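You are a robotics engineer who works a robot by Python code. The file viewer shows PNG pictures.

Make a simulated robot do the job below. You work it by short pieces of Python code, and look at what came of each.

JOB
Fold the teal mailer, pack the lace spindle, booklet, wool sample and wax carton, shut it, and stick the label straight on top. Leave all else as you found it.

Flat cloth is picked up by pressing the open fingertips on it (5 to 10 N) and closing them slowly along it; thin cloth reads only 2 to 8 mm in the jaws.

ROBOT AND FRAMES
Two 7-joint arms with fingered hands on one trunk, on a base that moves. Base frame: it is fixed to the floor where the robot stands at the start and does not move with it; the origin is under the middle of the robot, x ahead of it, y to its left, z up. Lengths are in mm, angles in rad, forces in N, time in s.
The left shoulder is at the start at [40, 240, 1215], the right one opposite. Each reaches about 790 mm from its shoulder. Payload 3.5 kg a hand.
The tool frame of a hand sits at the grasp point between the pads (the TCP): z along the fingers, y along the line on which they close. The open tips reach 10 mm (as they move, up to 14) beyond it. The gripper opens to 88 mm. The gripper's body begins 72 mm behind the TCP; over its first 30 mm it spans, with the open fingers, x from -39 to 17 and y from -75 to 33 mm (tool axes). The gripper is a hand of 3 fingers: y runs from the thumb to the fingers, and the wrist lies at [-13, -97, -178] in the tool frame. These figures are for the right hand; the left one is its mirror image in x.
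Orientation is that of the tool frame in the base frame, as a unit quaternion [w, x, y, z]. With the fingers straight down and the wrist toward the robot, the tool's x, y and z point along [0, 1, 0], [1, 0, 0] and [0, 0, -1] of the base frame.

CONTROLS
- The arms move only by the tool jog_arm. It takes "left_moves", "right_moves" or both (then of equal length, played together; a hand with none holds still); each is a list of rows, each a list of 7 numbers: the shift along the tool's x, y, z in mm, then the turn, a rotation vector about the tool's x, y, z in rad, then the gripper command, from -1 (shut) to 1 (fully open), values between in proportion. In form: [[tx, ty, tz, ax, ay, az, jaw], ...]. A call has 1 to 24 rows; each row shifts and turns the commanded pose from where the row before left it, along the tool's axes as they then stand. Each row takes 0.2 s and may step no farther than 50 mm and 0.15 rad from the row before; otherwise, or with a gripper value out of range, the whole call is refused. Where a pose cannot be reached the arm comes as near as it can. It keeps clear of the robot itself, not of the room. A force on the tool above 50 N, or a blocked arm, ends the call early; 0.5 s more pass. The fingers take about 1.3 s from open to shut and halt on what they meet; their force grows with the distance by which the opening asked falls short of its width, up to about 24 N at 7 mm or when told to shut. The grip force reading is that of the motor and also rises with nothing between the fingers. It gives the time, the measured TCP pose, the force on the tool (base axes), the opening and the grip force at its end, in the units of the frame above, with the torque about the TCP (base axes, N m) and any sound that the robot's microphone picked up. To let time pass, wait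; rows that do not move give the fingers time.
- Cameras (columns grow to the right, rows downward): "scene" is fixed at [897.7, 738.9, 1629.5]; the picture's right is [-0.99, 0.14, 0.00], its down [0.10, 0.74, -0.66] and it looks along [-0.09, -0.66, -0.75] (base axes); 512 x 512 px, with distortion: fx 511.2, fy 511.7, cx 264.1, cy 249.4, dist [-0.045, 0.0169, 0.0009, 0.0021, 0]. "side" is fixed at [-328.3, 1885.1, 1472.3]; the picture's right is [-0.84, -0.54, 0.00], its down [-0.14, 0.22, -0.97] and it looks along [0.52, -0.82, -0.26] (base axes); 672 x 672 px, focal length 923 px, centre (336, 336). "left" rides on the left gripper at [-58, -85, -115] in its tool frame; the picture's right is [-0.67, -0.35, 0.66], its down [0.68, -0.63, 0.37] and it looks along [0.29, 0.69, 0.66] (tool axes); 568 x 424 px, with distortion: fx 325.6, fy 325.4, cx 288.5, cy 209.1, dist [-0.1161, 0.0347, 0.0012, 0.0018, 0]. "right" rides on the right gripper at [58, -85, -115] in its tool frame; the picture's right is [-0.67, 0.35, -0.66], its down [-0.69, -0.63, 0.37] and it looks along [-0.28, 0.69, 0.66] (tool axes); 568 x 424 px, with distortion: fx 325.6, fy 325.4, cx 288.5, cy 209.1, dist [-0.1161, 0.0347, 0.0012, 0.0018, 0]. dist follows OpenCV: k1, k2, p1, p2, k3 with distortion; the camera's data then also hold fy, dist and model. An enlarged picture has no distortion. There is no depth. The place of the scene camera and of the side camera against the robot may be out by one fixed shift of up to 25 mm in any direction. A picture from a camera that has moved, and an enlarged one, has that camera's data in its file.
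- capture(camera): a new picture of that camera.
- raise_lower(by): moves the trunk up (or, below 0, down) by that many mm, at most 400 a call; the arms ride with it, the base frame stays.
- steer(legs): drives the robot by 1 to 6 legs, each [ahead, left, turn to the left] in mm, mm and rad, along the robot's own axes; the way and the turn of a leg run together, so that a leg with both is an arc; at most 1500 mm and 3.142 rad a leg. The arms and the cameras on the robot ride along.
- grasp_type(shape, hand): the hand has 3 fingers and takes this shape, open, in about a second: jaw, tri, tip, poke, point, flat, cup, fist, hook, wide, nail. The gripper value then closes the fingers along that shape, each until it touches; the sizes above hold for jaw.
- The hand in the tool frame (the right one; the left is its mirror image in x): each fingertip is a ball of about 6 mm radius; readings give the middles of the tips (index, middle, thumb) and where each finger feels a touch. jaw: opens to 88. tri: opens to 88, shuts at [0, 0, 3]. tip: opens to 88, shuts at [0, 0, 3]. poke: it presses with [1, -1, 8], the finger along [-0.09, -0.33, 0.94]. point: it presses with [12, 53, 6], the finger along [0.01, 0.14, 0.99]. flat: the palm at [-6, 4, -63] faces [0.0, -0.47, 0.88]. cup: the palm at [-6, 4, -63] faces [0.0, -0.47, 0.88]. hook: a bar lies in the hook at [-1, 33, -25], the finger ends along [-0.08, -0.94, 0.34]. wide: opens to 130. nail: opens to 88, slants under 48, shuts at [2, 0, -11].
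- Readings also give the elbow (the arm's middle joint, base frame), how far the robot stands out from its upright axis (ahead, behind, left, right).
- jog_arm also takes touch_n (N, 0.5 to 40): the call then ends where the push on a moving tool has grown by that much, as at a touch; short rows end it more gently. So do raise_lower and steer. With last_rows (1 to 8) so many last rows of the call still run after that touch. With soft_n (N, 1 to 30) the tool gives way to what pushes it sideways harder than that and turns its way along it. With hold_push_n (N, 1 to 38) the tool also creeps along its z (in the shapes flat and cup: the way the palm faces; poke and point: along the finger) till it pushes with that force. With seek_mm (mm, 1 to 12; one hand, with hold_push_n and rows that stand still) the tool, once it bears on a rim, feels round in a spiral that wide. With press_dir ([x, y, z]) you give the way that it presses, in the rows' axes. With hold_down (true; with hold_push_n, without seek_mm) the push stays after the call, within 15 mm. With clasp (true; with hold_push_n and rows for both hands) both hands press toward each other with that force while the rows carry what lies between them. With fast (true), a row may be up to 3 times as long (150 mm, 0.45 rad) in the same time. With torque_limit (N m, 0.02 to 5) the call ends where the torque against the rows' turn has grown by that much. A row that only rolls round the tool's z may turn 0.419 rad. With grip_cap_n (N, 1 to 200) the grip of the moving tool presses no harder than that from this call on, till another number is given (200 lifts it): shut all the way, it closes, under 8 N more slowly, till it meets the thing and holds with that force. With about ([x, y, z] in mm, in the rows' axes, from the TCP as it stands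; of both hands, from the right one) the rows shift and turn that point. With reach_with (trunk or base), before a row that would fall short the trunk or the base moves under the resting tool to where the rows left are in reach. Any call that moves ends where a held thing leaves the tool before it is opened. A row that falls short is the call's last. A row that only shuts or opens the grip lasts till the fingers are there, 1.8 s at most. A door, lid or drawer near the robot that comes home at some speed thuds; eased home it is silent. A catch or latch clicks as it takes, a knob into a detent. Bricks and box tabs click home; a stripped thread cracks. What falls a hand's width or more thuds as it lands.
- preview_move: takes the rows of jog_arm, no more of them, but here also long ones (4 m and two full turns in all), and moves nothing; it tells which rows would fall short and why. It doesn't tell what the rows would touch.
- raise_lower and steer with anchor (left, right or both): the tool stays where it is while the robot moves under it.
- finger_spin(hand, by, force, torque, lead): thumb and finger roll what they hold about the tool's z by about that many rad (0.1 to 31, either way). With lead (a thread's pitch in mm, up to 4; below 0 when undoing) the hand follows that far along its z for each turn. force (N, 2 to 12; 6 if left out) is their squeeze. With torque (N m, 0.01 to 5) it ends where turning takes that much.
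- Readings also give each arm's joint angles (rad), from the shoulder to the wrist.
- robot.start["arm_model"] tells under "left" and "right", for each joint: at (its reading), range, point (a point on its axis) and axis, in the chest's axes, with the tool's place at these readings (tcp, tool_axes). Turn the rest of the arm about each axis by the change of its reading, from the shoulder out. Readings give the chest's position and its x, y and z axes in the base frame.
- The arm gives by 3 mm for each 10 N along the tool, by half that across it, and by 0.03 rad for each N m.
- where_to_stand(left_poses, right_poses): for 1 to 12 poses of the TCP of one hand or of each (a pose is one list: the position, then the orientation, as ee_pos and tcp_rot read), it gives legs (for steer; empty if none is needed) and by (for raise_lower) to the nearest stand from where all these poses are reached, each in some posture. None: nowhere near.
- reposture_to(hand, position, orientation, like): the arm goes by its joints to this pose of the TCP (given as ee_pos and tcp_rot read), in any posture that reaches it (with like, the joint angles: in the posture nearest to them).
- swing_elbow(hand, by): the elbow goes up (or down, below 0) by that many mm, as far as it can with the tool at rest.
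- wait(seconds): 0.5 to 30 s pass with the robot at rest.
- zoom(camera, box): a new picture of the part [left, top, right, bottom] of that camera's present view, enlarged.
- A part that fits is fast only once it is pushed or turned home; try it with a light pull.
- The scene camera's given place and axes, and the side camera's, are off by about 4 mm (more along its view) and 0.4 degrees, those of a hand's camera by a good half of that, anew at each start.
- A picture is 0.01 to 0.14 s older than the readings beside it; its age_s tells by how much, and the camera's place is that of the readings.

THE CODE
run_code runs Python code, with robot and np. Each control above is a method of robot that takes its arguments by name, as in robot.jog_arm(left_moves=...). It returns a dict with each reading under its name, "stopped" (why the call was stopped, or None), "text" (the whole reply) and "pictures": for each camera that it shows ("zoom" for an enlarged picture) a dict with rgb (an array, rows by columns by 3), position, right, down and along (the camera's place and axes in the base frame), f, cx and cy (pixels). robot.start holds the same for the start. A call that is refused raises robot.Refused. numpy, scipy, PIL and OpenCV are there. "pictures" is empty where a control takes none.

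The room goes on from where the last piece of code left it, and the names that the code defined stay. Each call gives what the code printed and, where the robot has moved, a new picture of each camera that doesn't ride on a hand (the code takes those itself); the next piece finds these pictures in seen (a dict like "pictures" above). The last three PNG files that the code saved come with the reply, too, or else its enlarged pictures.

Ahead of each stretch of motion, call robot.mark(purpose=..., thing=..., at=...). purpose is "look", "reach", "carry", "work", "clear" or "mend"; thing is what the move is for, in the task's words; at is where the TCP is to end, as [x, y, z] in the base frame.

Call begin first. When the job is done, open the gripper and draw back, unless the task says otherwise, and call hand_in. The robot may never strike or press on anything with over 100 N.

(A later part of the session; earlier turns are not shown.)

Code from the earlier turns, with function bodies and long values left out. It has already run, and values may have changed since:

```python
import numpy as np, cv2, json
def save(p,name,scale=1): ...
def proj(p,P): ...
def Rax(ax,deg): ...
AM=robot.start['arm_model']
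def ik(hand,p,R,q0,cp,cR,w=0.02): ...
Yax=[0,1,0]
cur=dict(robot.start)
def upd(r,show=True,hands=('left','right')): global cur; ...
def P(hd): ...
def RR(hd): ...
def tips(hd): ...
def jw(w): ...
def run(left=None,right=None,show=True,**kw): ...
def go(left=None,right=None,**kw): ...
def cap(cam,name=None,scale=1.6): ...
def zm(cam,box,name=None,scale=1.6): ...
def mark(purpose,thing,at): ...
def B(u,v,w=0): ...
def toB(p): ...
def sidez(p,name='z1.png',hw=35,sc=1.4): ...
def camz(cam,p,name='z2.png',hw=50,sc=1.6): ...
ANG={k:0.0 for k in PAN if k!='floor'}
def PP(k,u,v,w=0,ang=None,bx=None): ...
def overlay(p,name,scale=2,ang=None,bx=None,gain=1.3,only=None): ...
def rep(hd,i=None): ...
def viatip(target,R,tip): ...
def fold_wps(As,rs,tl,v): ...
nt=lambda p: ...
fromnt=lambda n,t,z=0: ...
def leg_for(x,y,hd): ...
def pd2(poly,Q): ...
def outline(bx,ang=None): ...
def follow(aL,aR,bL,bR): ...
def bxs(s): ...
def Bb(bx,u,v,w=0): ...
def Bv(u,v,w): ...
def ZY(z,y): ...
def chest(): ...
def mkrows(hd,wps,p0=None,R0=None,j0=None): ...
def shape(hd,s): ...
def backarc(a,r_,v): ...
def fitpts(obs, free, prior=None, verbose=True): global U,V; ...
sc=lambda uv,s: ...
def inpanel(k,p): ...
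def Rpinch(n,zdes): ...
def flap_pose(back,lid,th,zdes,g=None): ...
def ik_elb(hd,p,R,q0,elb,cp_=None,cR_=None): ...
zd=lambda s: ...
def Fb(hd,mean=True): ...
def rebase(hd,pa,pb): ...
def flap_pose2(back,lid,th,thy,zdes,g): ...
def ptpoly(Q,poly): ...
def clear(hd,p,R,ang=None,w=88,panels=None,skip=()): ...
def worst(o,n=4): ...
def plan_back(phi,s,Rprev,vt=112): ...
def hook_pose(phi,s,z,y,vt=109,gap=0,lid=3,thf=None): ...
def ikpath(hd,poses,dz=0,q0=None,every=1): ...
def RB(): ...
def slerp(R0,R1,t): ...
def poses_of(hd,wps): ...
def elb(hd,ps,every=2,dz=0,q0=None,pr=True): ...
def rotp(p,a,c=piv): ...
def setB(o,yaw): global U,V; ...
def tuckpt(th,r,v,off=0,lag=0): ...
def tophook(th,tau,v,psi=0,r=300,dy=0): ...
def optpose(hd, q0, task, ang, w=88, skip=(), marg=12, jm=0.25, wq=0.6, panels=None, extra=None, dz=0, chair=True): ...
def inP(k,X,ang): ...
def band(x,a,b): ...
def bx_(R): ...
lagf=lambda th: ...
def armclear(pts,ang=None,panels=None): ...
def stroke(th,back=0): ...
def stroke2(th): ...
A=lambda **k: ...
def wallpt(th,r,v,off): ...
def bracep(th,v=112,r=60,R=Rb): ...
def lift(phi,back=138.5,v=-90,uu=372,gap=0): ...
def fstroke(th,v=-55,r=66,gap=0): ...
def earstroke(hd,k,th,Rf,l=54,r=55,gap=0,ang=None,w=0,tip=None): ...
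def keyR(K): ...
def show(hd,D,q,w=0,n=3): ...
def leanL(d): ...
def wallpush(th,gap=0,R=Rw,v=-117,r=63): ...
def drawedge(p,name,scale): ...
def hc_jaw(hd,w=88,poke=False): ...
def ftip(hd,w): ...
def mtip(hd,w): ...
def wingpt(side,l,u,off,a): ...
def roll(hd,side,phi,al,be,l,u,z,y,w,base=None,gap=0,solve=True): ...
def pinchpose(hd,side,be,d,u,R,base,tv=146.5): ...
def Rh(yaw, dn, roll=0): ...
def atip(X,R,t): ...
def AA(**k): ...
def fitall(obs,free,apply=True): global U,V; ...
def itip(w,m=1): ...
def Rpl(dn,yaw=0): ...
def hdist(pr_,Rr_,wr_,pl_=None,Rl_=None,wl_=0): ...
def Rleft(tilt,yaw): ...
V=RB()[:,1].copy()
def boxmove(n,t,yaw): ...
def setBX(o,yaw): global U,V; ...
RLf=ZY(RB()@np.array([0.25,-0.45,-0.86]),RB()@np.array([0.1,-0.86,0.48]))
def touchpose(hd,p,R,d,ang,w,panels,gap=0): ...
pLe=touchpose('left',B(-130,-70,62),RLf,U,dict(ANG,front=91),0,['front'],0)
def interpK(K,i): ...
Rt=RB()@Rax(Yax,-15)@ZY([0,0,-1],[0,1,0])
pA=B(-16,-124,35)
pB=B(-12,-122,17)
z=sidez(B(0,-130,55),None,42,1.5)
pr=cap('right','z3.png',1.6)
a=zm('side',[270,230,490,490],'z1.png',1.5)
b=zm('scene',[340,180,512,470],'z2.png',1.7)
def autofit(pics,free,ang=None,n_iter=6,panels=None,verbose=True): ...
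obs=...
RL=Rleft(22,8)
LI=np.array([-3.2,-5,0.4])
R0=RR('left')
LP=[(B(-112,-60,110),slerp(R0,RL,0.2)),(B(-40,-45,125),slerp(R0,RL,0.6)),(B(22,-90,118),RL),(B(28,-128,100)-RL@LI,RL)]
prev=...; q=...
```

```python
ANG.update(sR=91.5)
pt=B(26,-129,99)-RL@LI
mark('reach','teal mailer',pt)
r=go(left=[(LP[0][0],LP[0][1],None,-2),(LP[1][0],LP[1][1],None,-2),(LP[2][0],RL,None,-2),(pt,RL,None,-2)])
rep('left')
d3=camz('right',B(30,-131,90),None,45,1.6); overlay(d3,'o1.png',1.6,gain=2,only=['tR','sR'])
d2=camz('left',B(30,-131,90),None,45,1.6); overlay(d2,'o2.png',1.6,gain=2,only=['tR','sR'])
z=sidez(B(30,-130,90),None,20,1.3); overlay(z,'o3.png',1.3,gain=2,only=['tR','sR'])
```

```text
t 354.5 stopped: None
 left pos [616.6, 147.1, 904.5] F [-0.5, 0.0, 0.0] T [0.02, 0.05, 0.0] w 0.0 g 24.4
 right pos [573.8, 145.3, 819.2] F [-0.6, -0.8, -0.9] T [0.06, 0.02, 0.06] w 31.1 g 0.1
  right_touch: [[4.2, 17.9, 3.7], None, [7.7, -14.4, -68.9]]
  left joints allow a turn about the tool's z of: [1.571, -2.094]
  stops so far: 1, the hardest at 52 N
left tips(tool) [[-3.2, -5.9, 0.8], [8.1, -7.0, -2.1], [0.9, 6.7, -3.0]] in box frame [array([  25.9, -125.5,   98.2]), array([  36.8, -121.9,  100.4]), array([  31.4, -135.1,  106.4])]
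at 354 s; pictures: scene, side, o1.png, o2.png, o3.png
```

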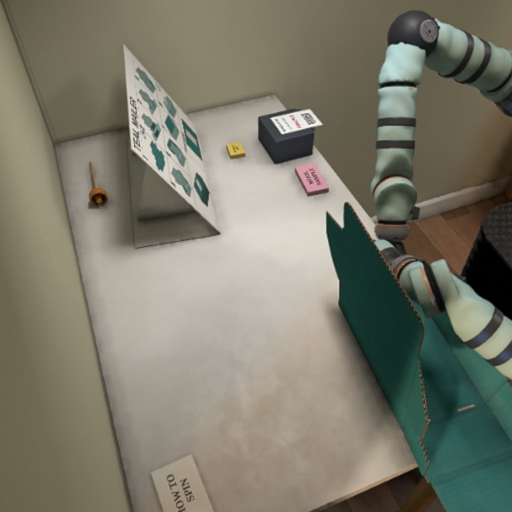

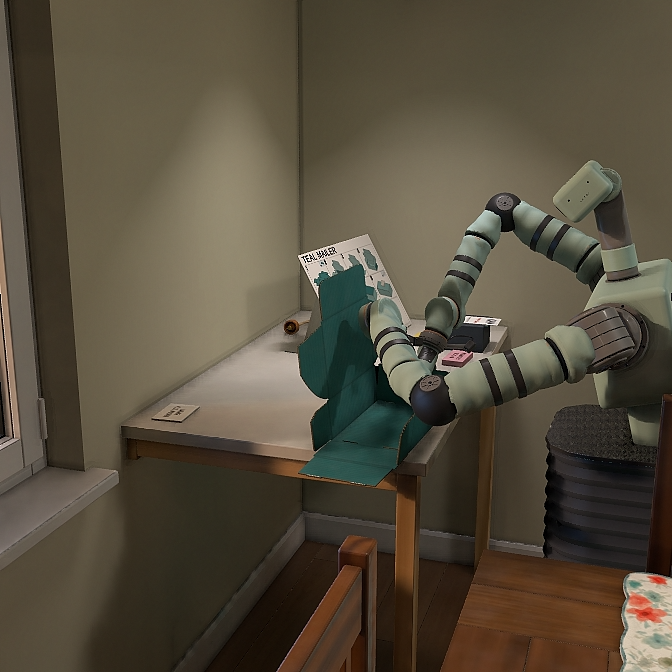

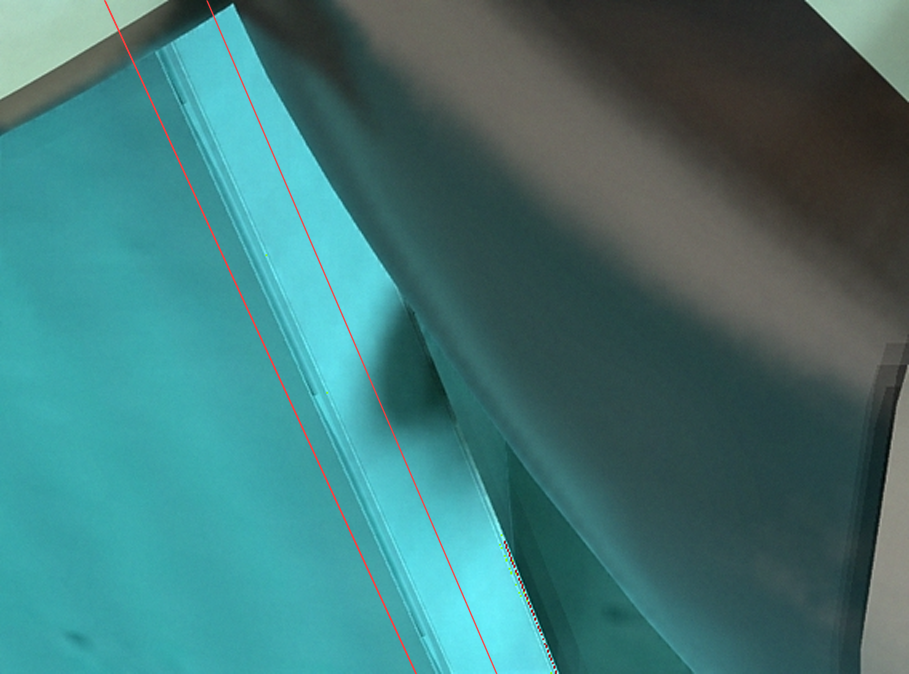

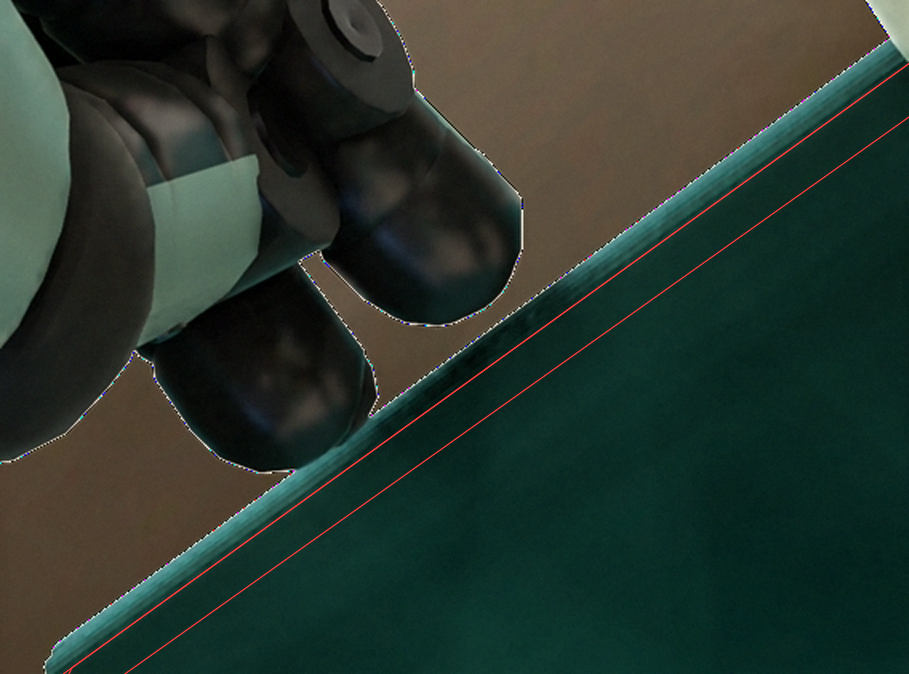

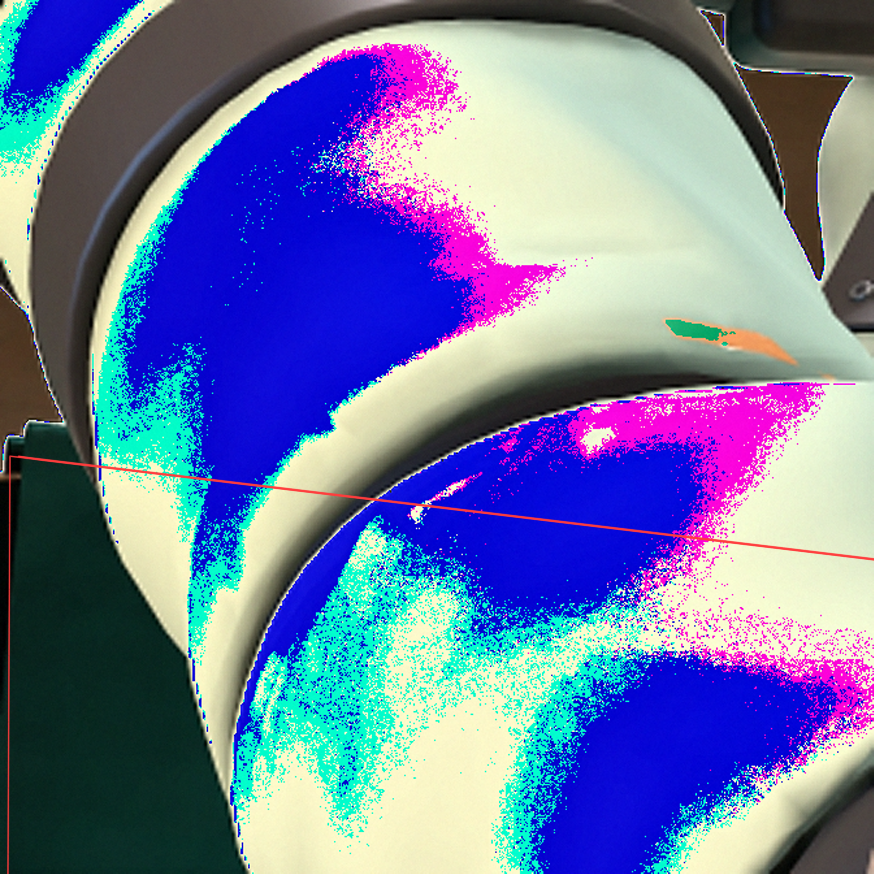

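```python
Rl=RR('left'); p0=P('left')
mark('work','teal mailer',p0-V*2.4+[0,0,-10])
r=go(left=[(p0-V*2.4+[0,0,-3.],Rl,None,-1),(p0-V*2.4+[0,0,-14.],Rl,None,-3)],touch_n=5)
rep('left')
dn=[float(v) for v in RR('left').T@np.array([0,0,-1.])]
r=run(left=[[0,0,0,0,0,0,-1]]*6,hold_push_n=32,press_dir=dn,hold_down=True)
rep('left'); rep('right')
d3=camz('right',B(-80,-133,85),'z1.png',45,1.6)
d2=camz('left',B(45,-131,88),None,45,1.6); overlay(d2,'o2.png',1.6,gain=1.8,only=['tR','sR','back'])
z=sidez(B(70,-130,80),None,14,1.3); save(np.clip(z['rgb']*2.0,0,255).astype(np.uint8),'z3.png',1.3)
```

```text
t 355.9 stopped: stopped in row 4 (left hand): the force on the tool changed by as much as was asked; the commanded pose now lies on the row's line, as far along as the tool got
 left pos [617.2, 144.3, 896.4] F [0.3, 1.2, 2.7] T [0.02, 0.01, -0.01] w 0.0 g 5.1
 right pos [573.6, 145.2, 819.2] F [-1.2, 0.1, 0.2] T [0.08, -0.01, 0.05] w 31.7 g 0.0
  right_touch: [[4.9, 18.0, 5.1], [-9.6, 17.4, 5.5], [8.2, -13.8, -68.3]]
  left joints allow a turn about the tool's z of: [1.745, -2.094]
  stops so far: 1, the hardest at 52 N
  stopped in row 4 (left hand): the force on the tool changed by as much as was asked; the commanded pose now lies on the row's line, as far along as the tool got
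left tips(tool) [[-4.8, -3.6, 1.2], [8.9, -7.5, -1.8], [0.9, 5.8, -1.2]] in box frame [array([  24.7, -130.9,   90.6]), array([  37.6, -124.3,   91.8]), array([  31.5, -137.8,   96.3])]
t 357.4 stopped: None
 left pos [617.9, 143.2, 892.0] F [2.5, -0.2, 32.6] T [-0.05, 0.11, 0.04] w 0.0 g 4.9
 right pos [572.2, 143.8, 820.3] F [0.0, 0.1, -0.5] T [0.04, 0.04, 0.06] w 30.5 g 0.1
  left_mean force: [1.77, -0.35, 20.22]
  left_still pressing with: 32
  left_touch: [[-4.0, -0.4, 2.7], None, None]
  right_mean force: [0.31, 0.4, -0.31]
  right_touch: [[4.4, 17.4, 5.6], None, None]
  left joints allow a turn about the tool's z of: [3.84, -2.094]
  stops so far: 1, the hardest at 52 N
left tips(tool) [[-5.2, -0.1, 2.8], [7.6, -7.0, -1.4], [1.0, 5.0, 0.0]] in box frame [array([  25.4, -136. ,   86. ]), array([  36.9, -126.3,   87.2]), array([  32. , -138.7,   90.5])]
right tips(tool) [[4.6, 21.6, 2.7], [-9.0, 21.9, 3.8], [-0.1, -21.0, 2.1]] in box frame [array([ -18.3, -103.9,   13.2]), array([  -4.9, -103.6,   15.6]), array([ -13.8, -146.5,   14.8])]
at 360 s; pictures: scene, side, z1.png, o2.png, z3.png
```

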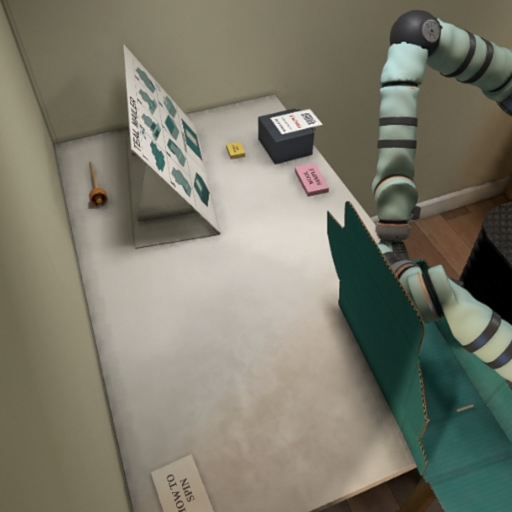

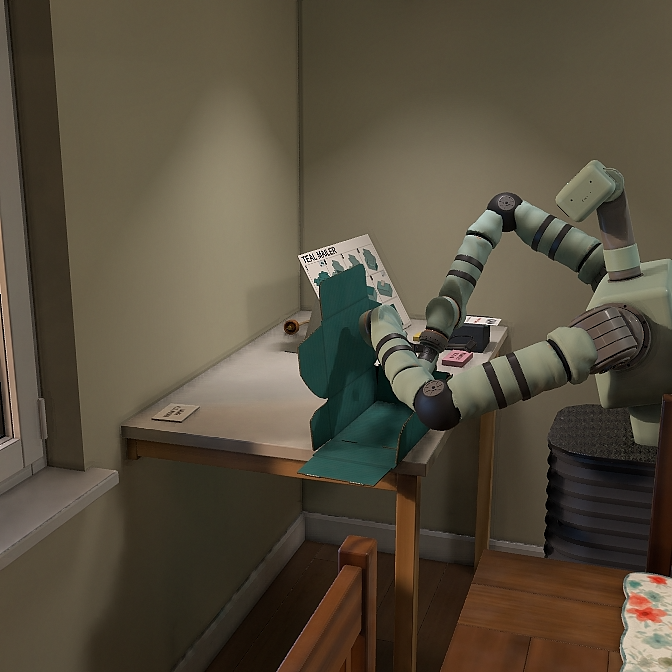

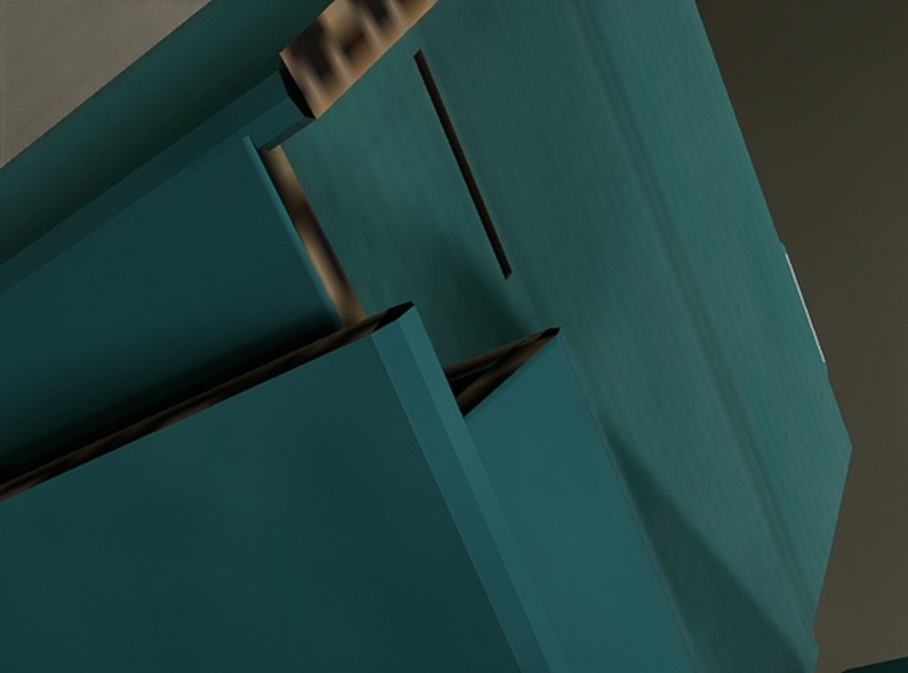

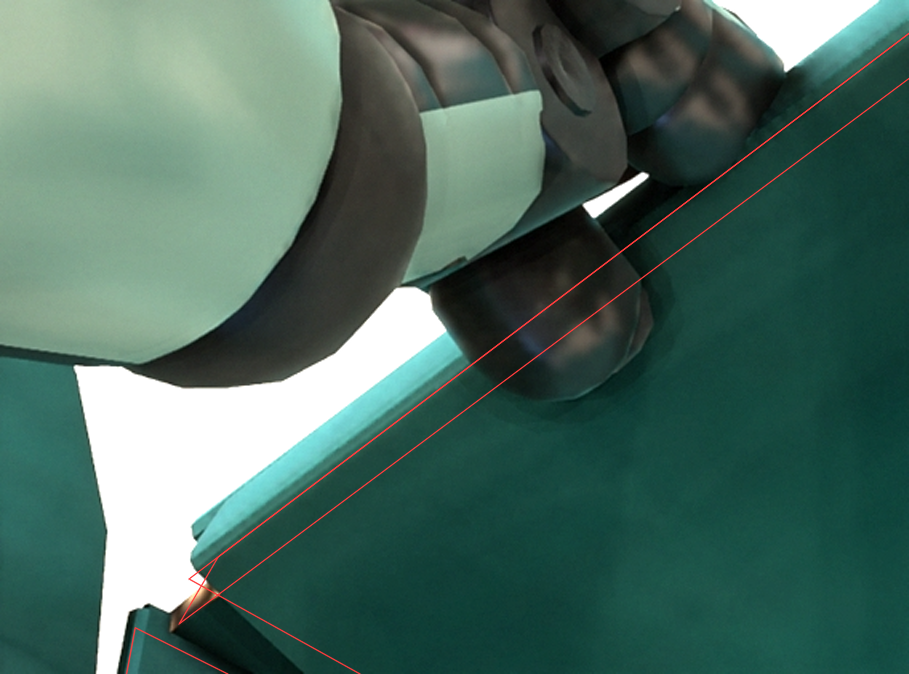

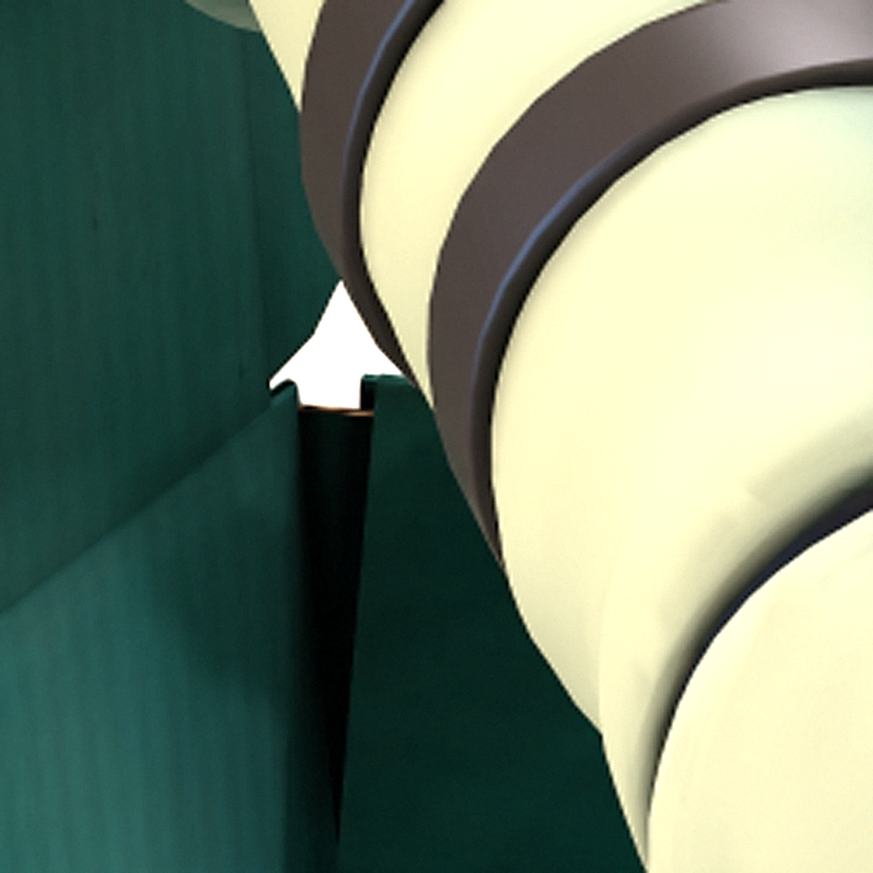

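```python
for tilt,yaw,u in ((3,4,30),(8,4,30),(0,10,30)):
    R=Rleft(tilt,yaw); p=B(u,-129,92)-R@np.array([-4,-5.2,0.4])
    q,e,ea,pts=ik('left',p,R,np.array(cur['left_joint angles']),*chest(),0.005)
    print(tilt,yaw,round(e,1),q.round(2),'elb',nt(pts[3]).round(),round(pts[3][2]),worst(clear('left',p,R,ANG,0,panels=['lid','flR','tuck','back','front']),2),worst(hdist(P('right'),RR('right'),32,p,R,0),2),worst(armclear(pts,ANG),2))
print(np.round(AM['left']['range'],2), cur['left_joint angles'])
```

```text
3 4 0.0 [ 1.48  0.62 -0.87  1.43  2.04 -1.44 -0.11] elb [494. 319.] 1004 [('ring/lid', 17.9), ('ring/tuck', 18.6)] [('ring/i1', 25.4), ('ring/p1', 26.1)] [('wrist/lid', 13.8), ('wrist/tuck', 17.2)]
8 4 0.0 [ 1.42  0.63 -0.83  1.46  2.04 -1.38 -0.17] elb [488. 329.] 990 [('ring/lid', 18.0), ('ring/tuck', 19.9)] [('p2/i1', 28.0), ('ring/i1', 28.1)] [('wrist/lid', 13.9), ('wrist/tuck', 18.5)]
0 10 0.0 [ 1.51  0.63 -0.91  1.47  1.97 -1.43  0.04] elb [495. 319.] 1012 [('ring/lid', 24.9), ('ring/tuck', 25.2)] [('ring/p1', 26.0), ('ring/i1', 26.9)] [('wrist/lid', 20.0), ('wrist/tuck', 23.3)]
[[-1.15  2.97]
 [-0.4   2.57]
 [-2.57  2.57]
 [ 0.03  2.51]
 [-2.86  2.86]
 [-2.86  2.86]
 [-3.    3.  ]] [1.216, 0.661, -0.691, 1.597, 1.969, -1.15, -0.278]
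at 360 s; pictures: none, as the robot has not moved
```

```python
RL=Rleft(2,8); LI=np.array([-3.5,-5.6,0.5])
pt=B(27,-129.5,105)-RL@LI
mark('mend','teal mailer',pt)
r=go(left=[(P('left')+[0,0,20.],RR('left'),None,-1),(pt+[0,0,6.],RL,None,-3)])
rep('left'); rep('right')
d2=camz('left',B(40,-131,90),None,45,1.6); overlay(d2,'o2.png',1.6,gain=1.8,only=['tR','sR','back'])
d3=camz('right',B(30,-131,90),None,45,1.6); overlay(d3,'o1.png',1.6,gain=1.5,only=['tR','sR'])
```

```text
t 361.4 stopped: None
 left pos [618.2, 142.2, 901.9] F [0.1, -0.9, 0.1] T [0.01, -0.02, 0.0] w 0.0 g 13.2
 right pos [573.3, 144.1, 819.4] F [-0.2, -0.7, 0.1] T [0.1, 0.0, 0.02] w 33.4 g 0.1
  right_touch: [[5.1, 18.0, 3.8], None, [7.7, -14.0, -67.8]]
  left joints allow a turn about the tool's z of: [1.222, -1.222]
  stops so far: 1, the hardest at 52 N
left tips(tool) [[-5.2, -0.1, 2.8], [8.7, -6.4, -1.5], [0.7, 4.7, -0.2]] in box frame [array([  25.4, -136. ,   95.7]), array([  38.2, -127.7,   99.9]), array([  31.9, -139.9,   98.8])]
right tips(tool) [[5.6, 22.2, 2.8], [-9.0, 21.9, 3.8], [-0.5, -20.9, 0.9]] in box frame [array([ -18.1, -103.2,   12. ]), array([  -3.7, -103.5,   14.8]), array([ -12.5, -146.3,   15.1])]
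at 363 s; pictures: scene, side, o2.png, o1.png
```

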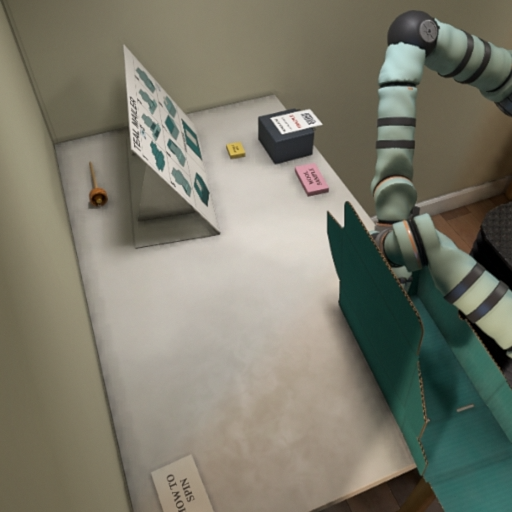

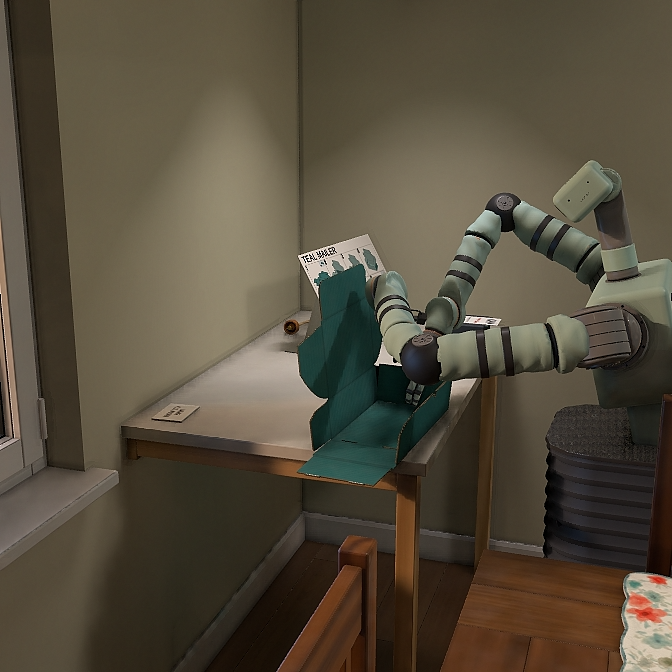

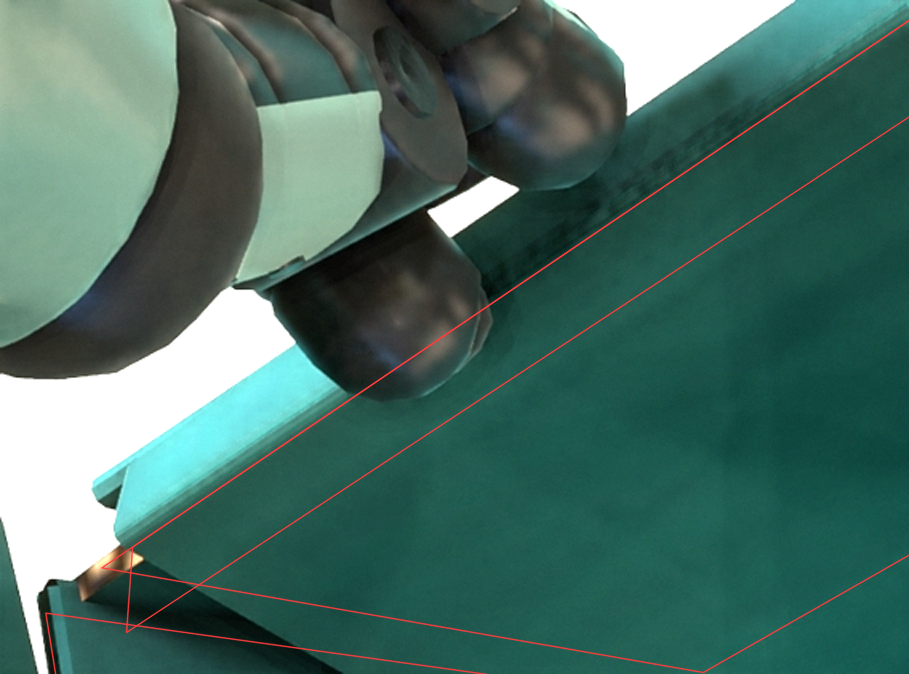

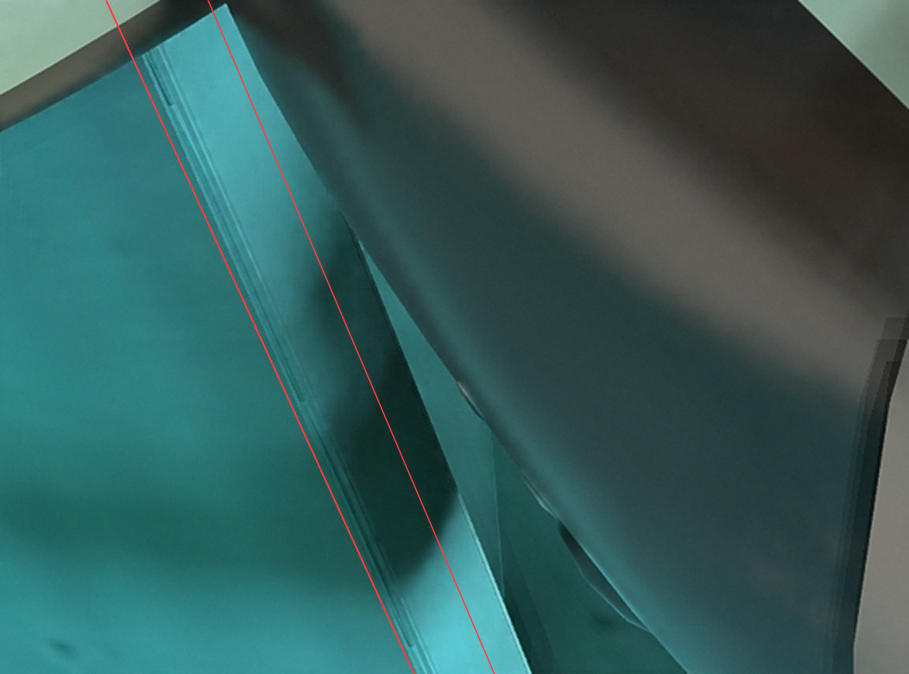

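```python
r=robot.wait(seconds=1.0); upd(r,True); rep('left')
d2=camz('left',B(40,-131,90),None,45,1.6); overlay(d2,'o2.png',1.6,gain=1.8,only=['tR','sR','back'])
for X in (PP('tR',79,-222,-3),PP('tR',79,-229.5,-3),PP('tR',79,-229.5,-1.5),PP('sR',82.5,-222,-1.5)): print((proj(d2,X)[0]*1.6).round())
print([(proj(d2,t)[0]*1.6).round() for t in tips('left')], toB(d2['position']).round())
```

```text
t 366.1 stopped: None
 left pos [618.7, 142.6, 900.2] F [0.1, 0.4, 0.2] T [0.02, -0.02, -0.01] w 0.0 g 23.9
 right pos [573.5, 143.8, 818.9] F [0.2, -0.8, 1.0] T [0.1, -0.01, 0.01] w 31.1 g 0.0
  left_mean force: [-0.14, -0.2, -0.07]
  right_mean force: [-0.13, -0.13, 0.7]
  right_touch: [[5.4, 17.8, 5.1], None, [8.0, -14.3, -68.5]]
  stops so far: 1, the hardest at 52 N
left tips(tool) [[-5.0, -4.4, 0.7], [9.6, -6.9, -2.1], [2.2, 8.6, -2.2]] in box frame [array([  25.5, -131.4,   96. ]), array([  39.6, -126.8,   98.7]), array([  34.5, -143.2,   99.2])]
[123. 536.]
[116. 620.]
[131. 629.]
[107. 566.]
[array([562., 191.]), array([392., 356.]), array([382., 102.])] [-39. -56. 212.]
at 367 s; pictures: scene, side, o2.png
```

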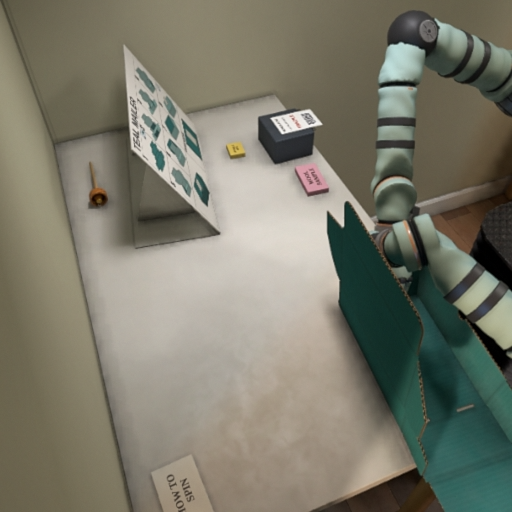

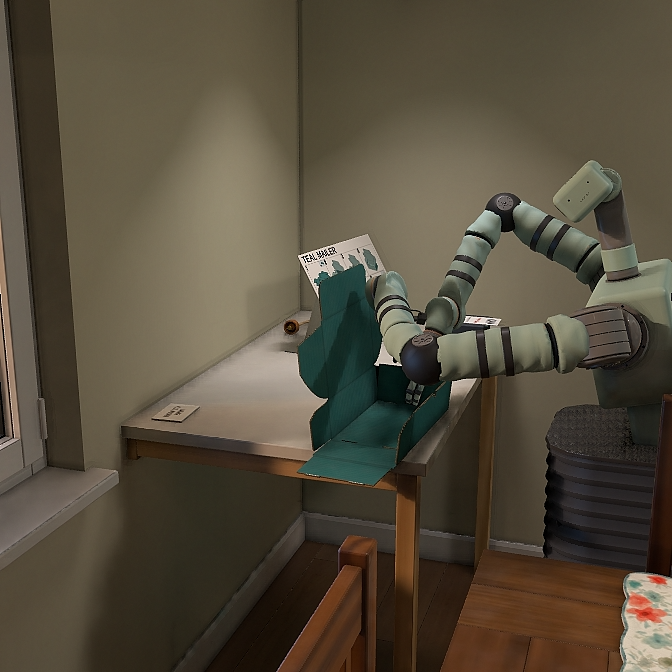

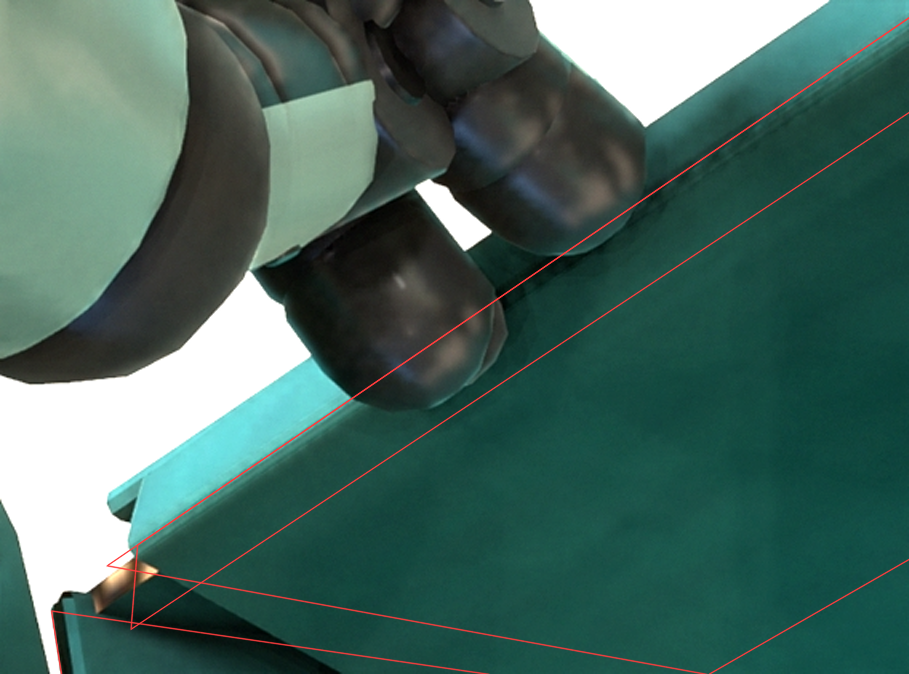

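```python
Rl=RR('left'); p0=P('left')
mark('work','teal mailer',p0+[0,0,-8])
r=go(left=[(p0+[0,0,-10.],Rl,None,-3)],touch_n=5)
rep('left')
r=run(left=[[0,0,0,0,0,0,-1]]*8,hold_push_n=35,hold_down=True)
rep('left'); rep('right')
d3=camz('right',B(-80,-133,85),'z1.png',45,1.6)
d2=camz('left',B(40,-131,90),None,45,1.6); overlay(d2,'o2.png',1.6,gain=1.8,only=['tR','sR','back'])
z=sidez(B(70,-130,80),None,14,1.3); save(np.clip(z['rgb']*2.0,0,255).astype(np.uint8),'z3.png',1.3)
```

```text
t 368.2 stopped: stopped in row 3 (left hand): the force on the tool changed by as much as was asked; the commanded pose now lies on the row's line, as far along as the tool got
 left pos [618.1, 142.4, 896.7] F [-0.1, -0.4, 2.7] T [0.02, -0.02, 0.0] w 0.0 g 24.4
 right pos [573.2, 143.9, 819.0] F [-0.3, 0.3, 0.1] T [0.02, 0.01, 0.0] w 30.4 g 0.1
  right_touch: [[5.3, 17.8, 4.8], None, [8.0, -12.8, -67.7]]
  left joints allow a turn about the tool's z of: [1.222, -1.222]
  stops so far: 1, the hardest at 52 N
  stopped in row 3 (left hand): the force on the tool changed by as much as was asked; the commanded pose now lies on the row's line, as far along as the tool got
left tips(tool) [[-5.2, -4.6, 1.4], [8.5, -6.0, -1.6], [0.0, 9.5, -3.0]] in box frame [array([  24.6, -131.3,   91.8]), array([  38. , -127.9,   94.7]), array([  31.8, -144.4,   96.5])]
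t 370.5 stopped: None
 left pos [618.6, 141.4, 893.7] F [1.9, -1.0, 34.5] T [0.09, 0.26, -0.06] w 0.0 g 24.7
 right pos [571.7, 144.0, 820.9] F [0.3, -0.5, 0.0] T [0.04, -0.02, -0.03] w 29.1 g 0.1
  left_mean force: [3.27, -0.81, 27.87]
  left_still pressing with: 35
  left_touch: [[-4.9, -4.8, 3.9], None, None]
  right_mean force: [0.21, 0.69, -0.03]
  right_touch: [[5.0, 17.9, 3.8], None, None]
  left joints allow a turn about the tool's z of: [1.396, -1.047]
  stops so far: 1, the hardest at 52 N
left tips(tool) [[-4.3, -6.9, 0.2], [7.9, -6.4, -1.7], [2.2, 6.5, -1.9]] in box frame [array([  25.5, -130. ,   89.9]), array([  37.6, -128.7,   91.8]), array([  33.9, -142.2,   92.4])]
right tips(tool) [[4.5, 22.9, 3.6], [-9.0, 21.9, 3.8], [1.6, -20.8, 3.9]] in box frame [array([ -18.4, -102.3,   13. ]), array([  -5.3, -103.3,   16.3]), array([ -15.4, -146. ,   13.2])]
at 371 s; pictures: scene, side, z1.png, o2.png, z3.png
```

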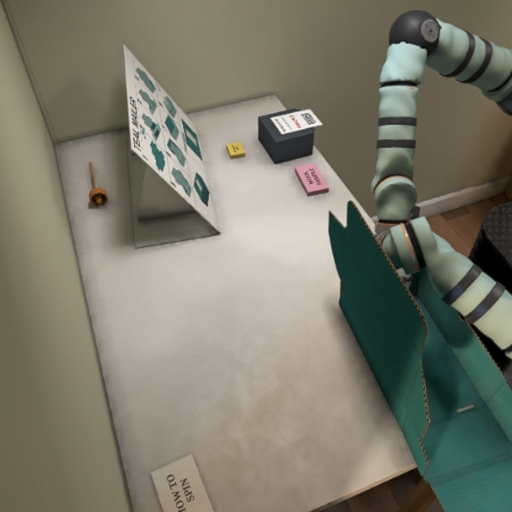

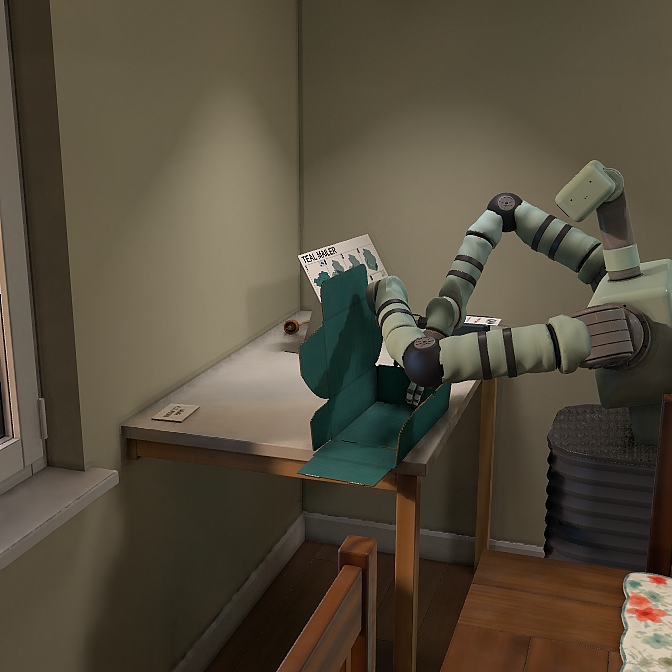

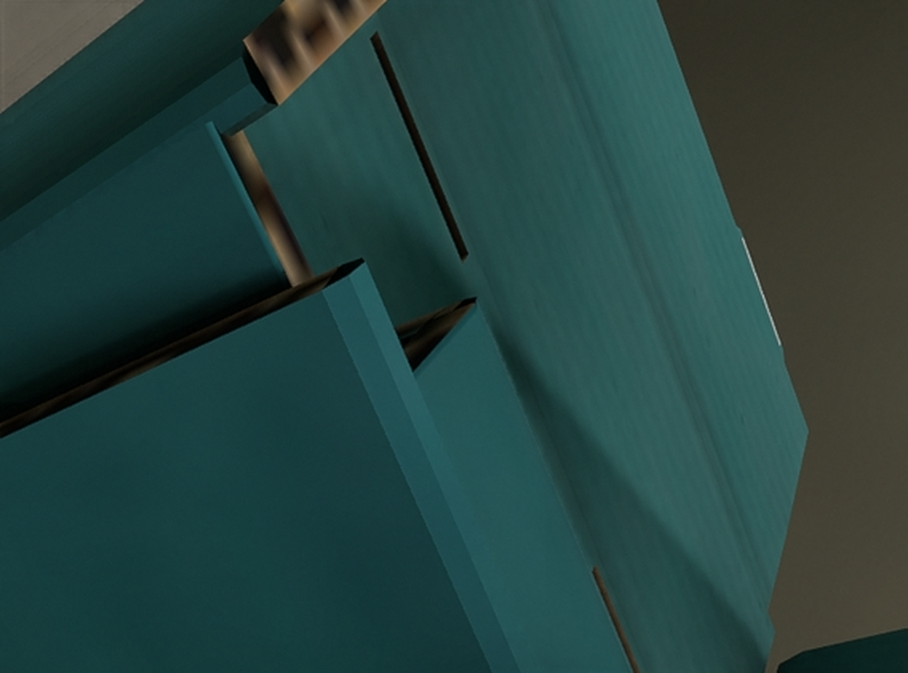

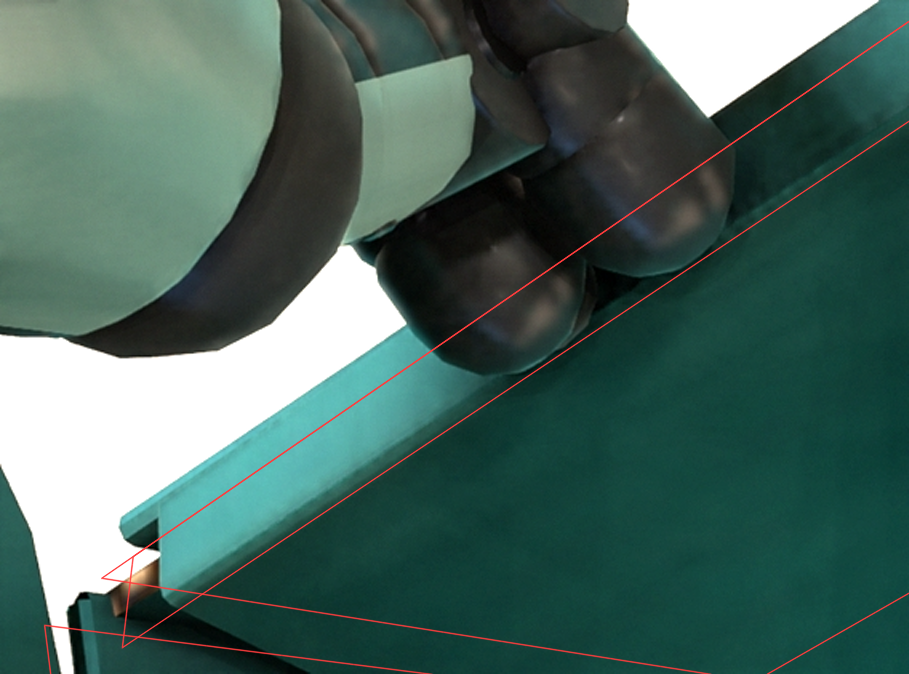

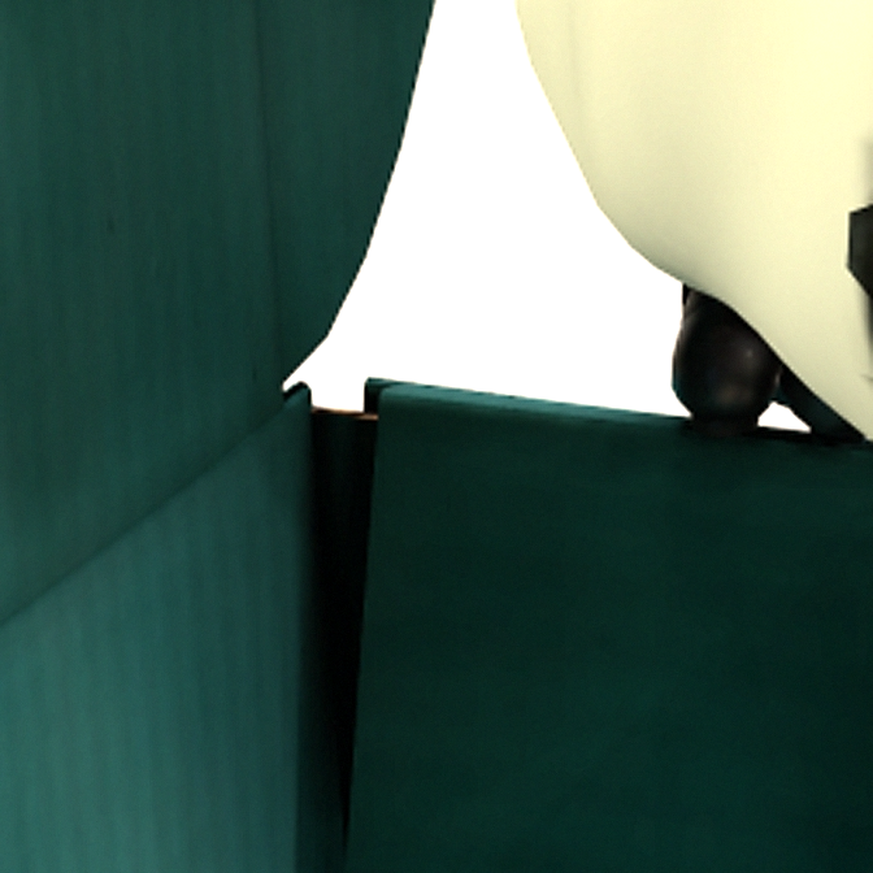

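```python
Rr=RR('right'); p1=P('right')-V*4+np.array([0,0,5.])
mark('work','teal mailer',p1)
r=go(right=[(p1,Rr,jw(20),-4)])
rep('right')
r=run(right=[[0,0,0,0,0,0,-1]]*8,soft_n=3)
rep('right'); rep('left'); print(r['text'][-200:])
z=sidez(B(0,-130,45),None,42,1.3); save(np.clip(z['rgb']*2.2,0,255).astype(np.uint8),'z3.png',1.3)
d2=camz('left',B(40,-131,90),None,45,1.6); overlay(d2,'o2.png',1.6,gain=1.8,only=['tR','sR','back'])
```

```text
t 372.4 stopped: None
 left pos [619.3, 138.5, 891.3] F [3.8, -7.9, 34.0] T [0.25, 0.2, 0.06] w 0.0 g 23.9
 right pos [572.6, 140.3, 824.3] F [0.1, 3.8, -2.9] T [0.05, 0.0, 0.01] w 21.1 g 13.3
  left_still pressing with: 35
  left_touch: [[-3.9, -8.8, 3.2], None, None]
  right_touch: [[5.2, 14.5, 3.8], [-9.0, 14.7, 3.8], [0.7, -8.2, 0.7]]
  right joints allow a turn about the tool's z of: [1.745, -0.873]
  stops so far: 1, the hardest at 52 N
right tips(tool) [[5.3, 18.1, 2.8], [-10.1, 17.8, 2.9], [0.7, -12.2, 1.0]] in box frame [array([ -19.2, -111. ,   16.9]), array([  -4.3, -111.2,   20.8]), array([ -15.1, -141.3,   19.7])]
t 374.2 stopped: None
 left pos [619.3, 138.3, 891.3] F [3.9, -7.6, 32.8] T [0.18, 0.18, 0.0] w 0.0 g 23.7
 right pos [574.1, 140.9, 825.3] F [0.6, 1.4, -1.3] T [0.09, -0.01, 0.02] w 19.0 g 24.2
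  left_mean force: [4.09, -7.38, 33.23]
  left_still pressing with: 35
  left_touch: [[-4.1, -8.9, 2.6], None, None]
  right_mean force: [0.17, 2.58, -1.17]
  right_touch: [[6.4, 14.9, 3.8], [-9.3, 14.3, 4.1], [1.5, -8.4, 1.6]]
  right joints allow a turn about the tool's z of: [1.745, -0.873]
  stops so far: 1, the hardest at 52 N
right tips(tool) [[5.9, 18.3, 3.2], [-9.9, 17.4, 3.5], [0.4, -10.8, 1.6]] in box frame [array([ -18.1, -110.4,   17.4]), array([  -2.7, -111.3,   21.2]), array([ -13.1, -139.5,   20.2])]
left tips(tool) [[-3.3, -9.7, -1.9], [7.8, -6.9, -1.5], [1.8, 10.1, -3.4]] in box frame [array([  26.2, -130.2,   89.6]), array([  37.6, -131.4,   89.2]), array([  34.1, -149. ,   91.5])]
out: [605.0, 257.0, 382.0, 349.0]
chest position: [122.4, 60.3, 1060.6]
chest axes: [[0.9464, 0.2006, -0.253], [-0.2071, 0.9783, 0.0012], [0.2478, 0.0513, 0.9675]]
stops so far: 1, the hardest at 52 N
at 376 s; pictures: scene, side, z3.png, o2.png
```

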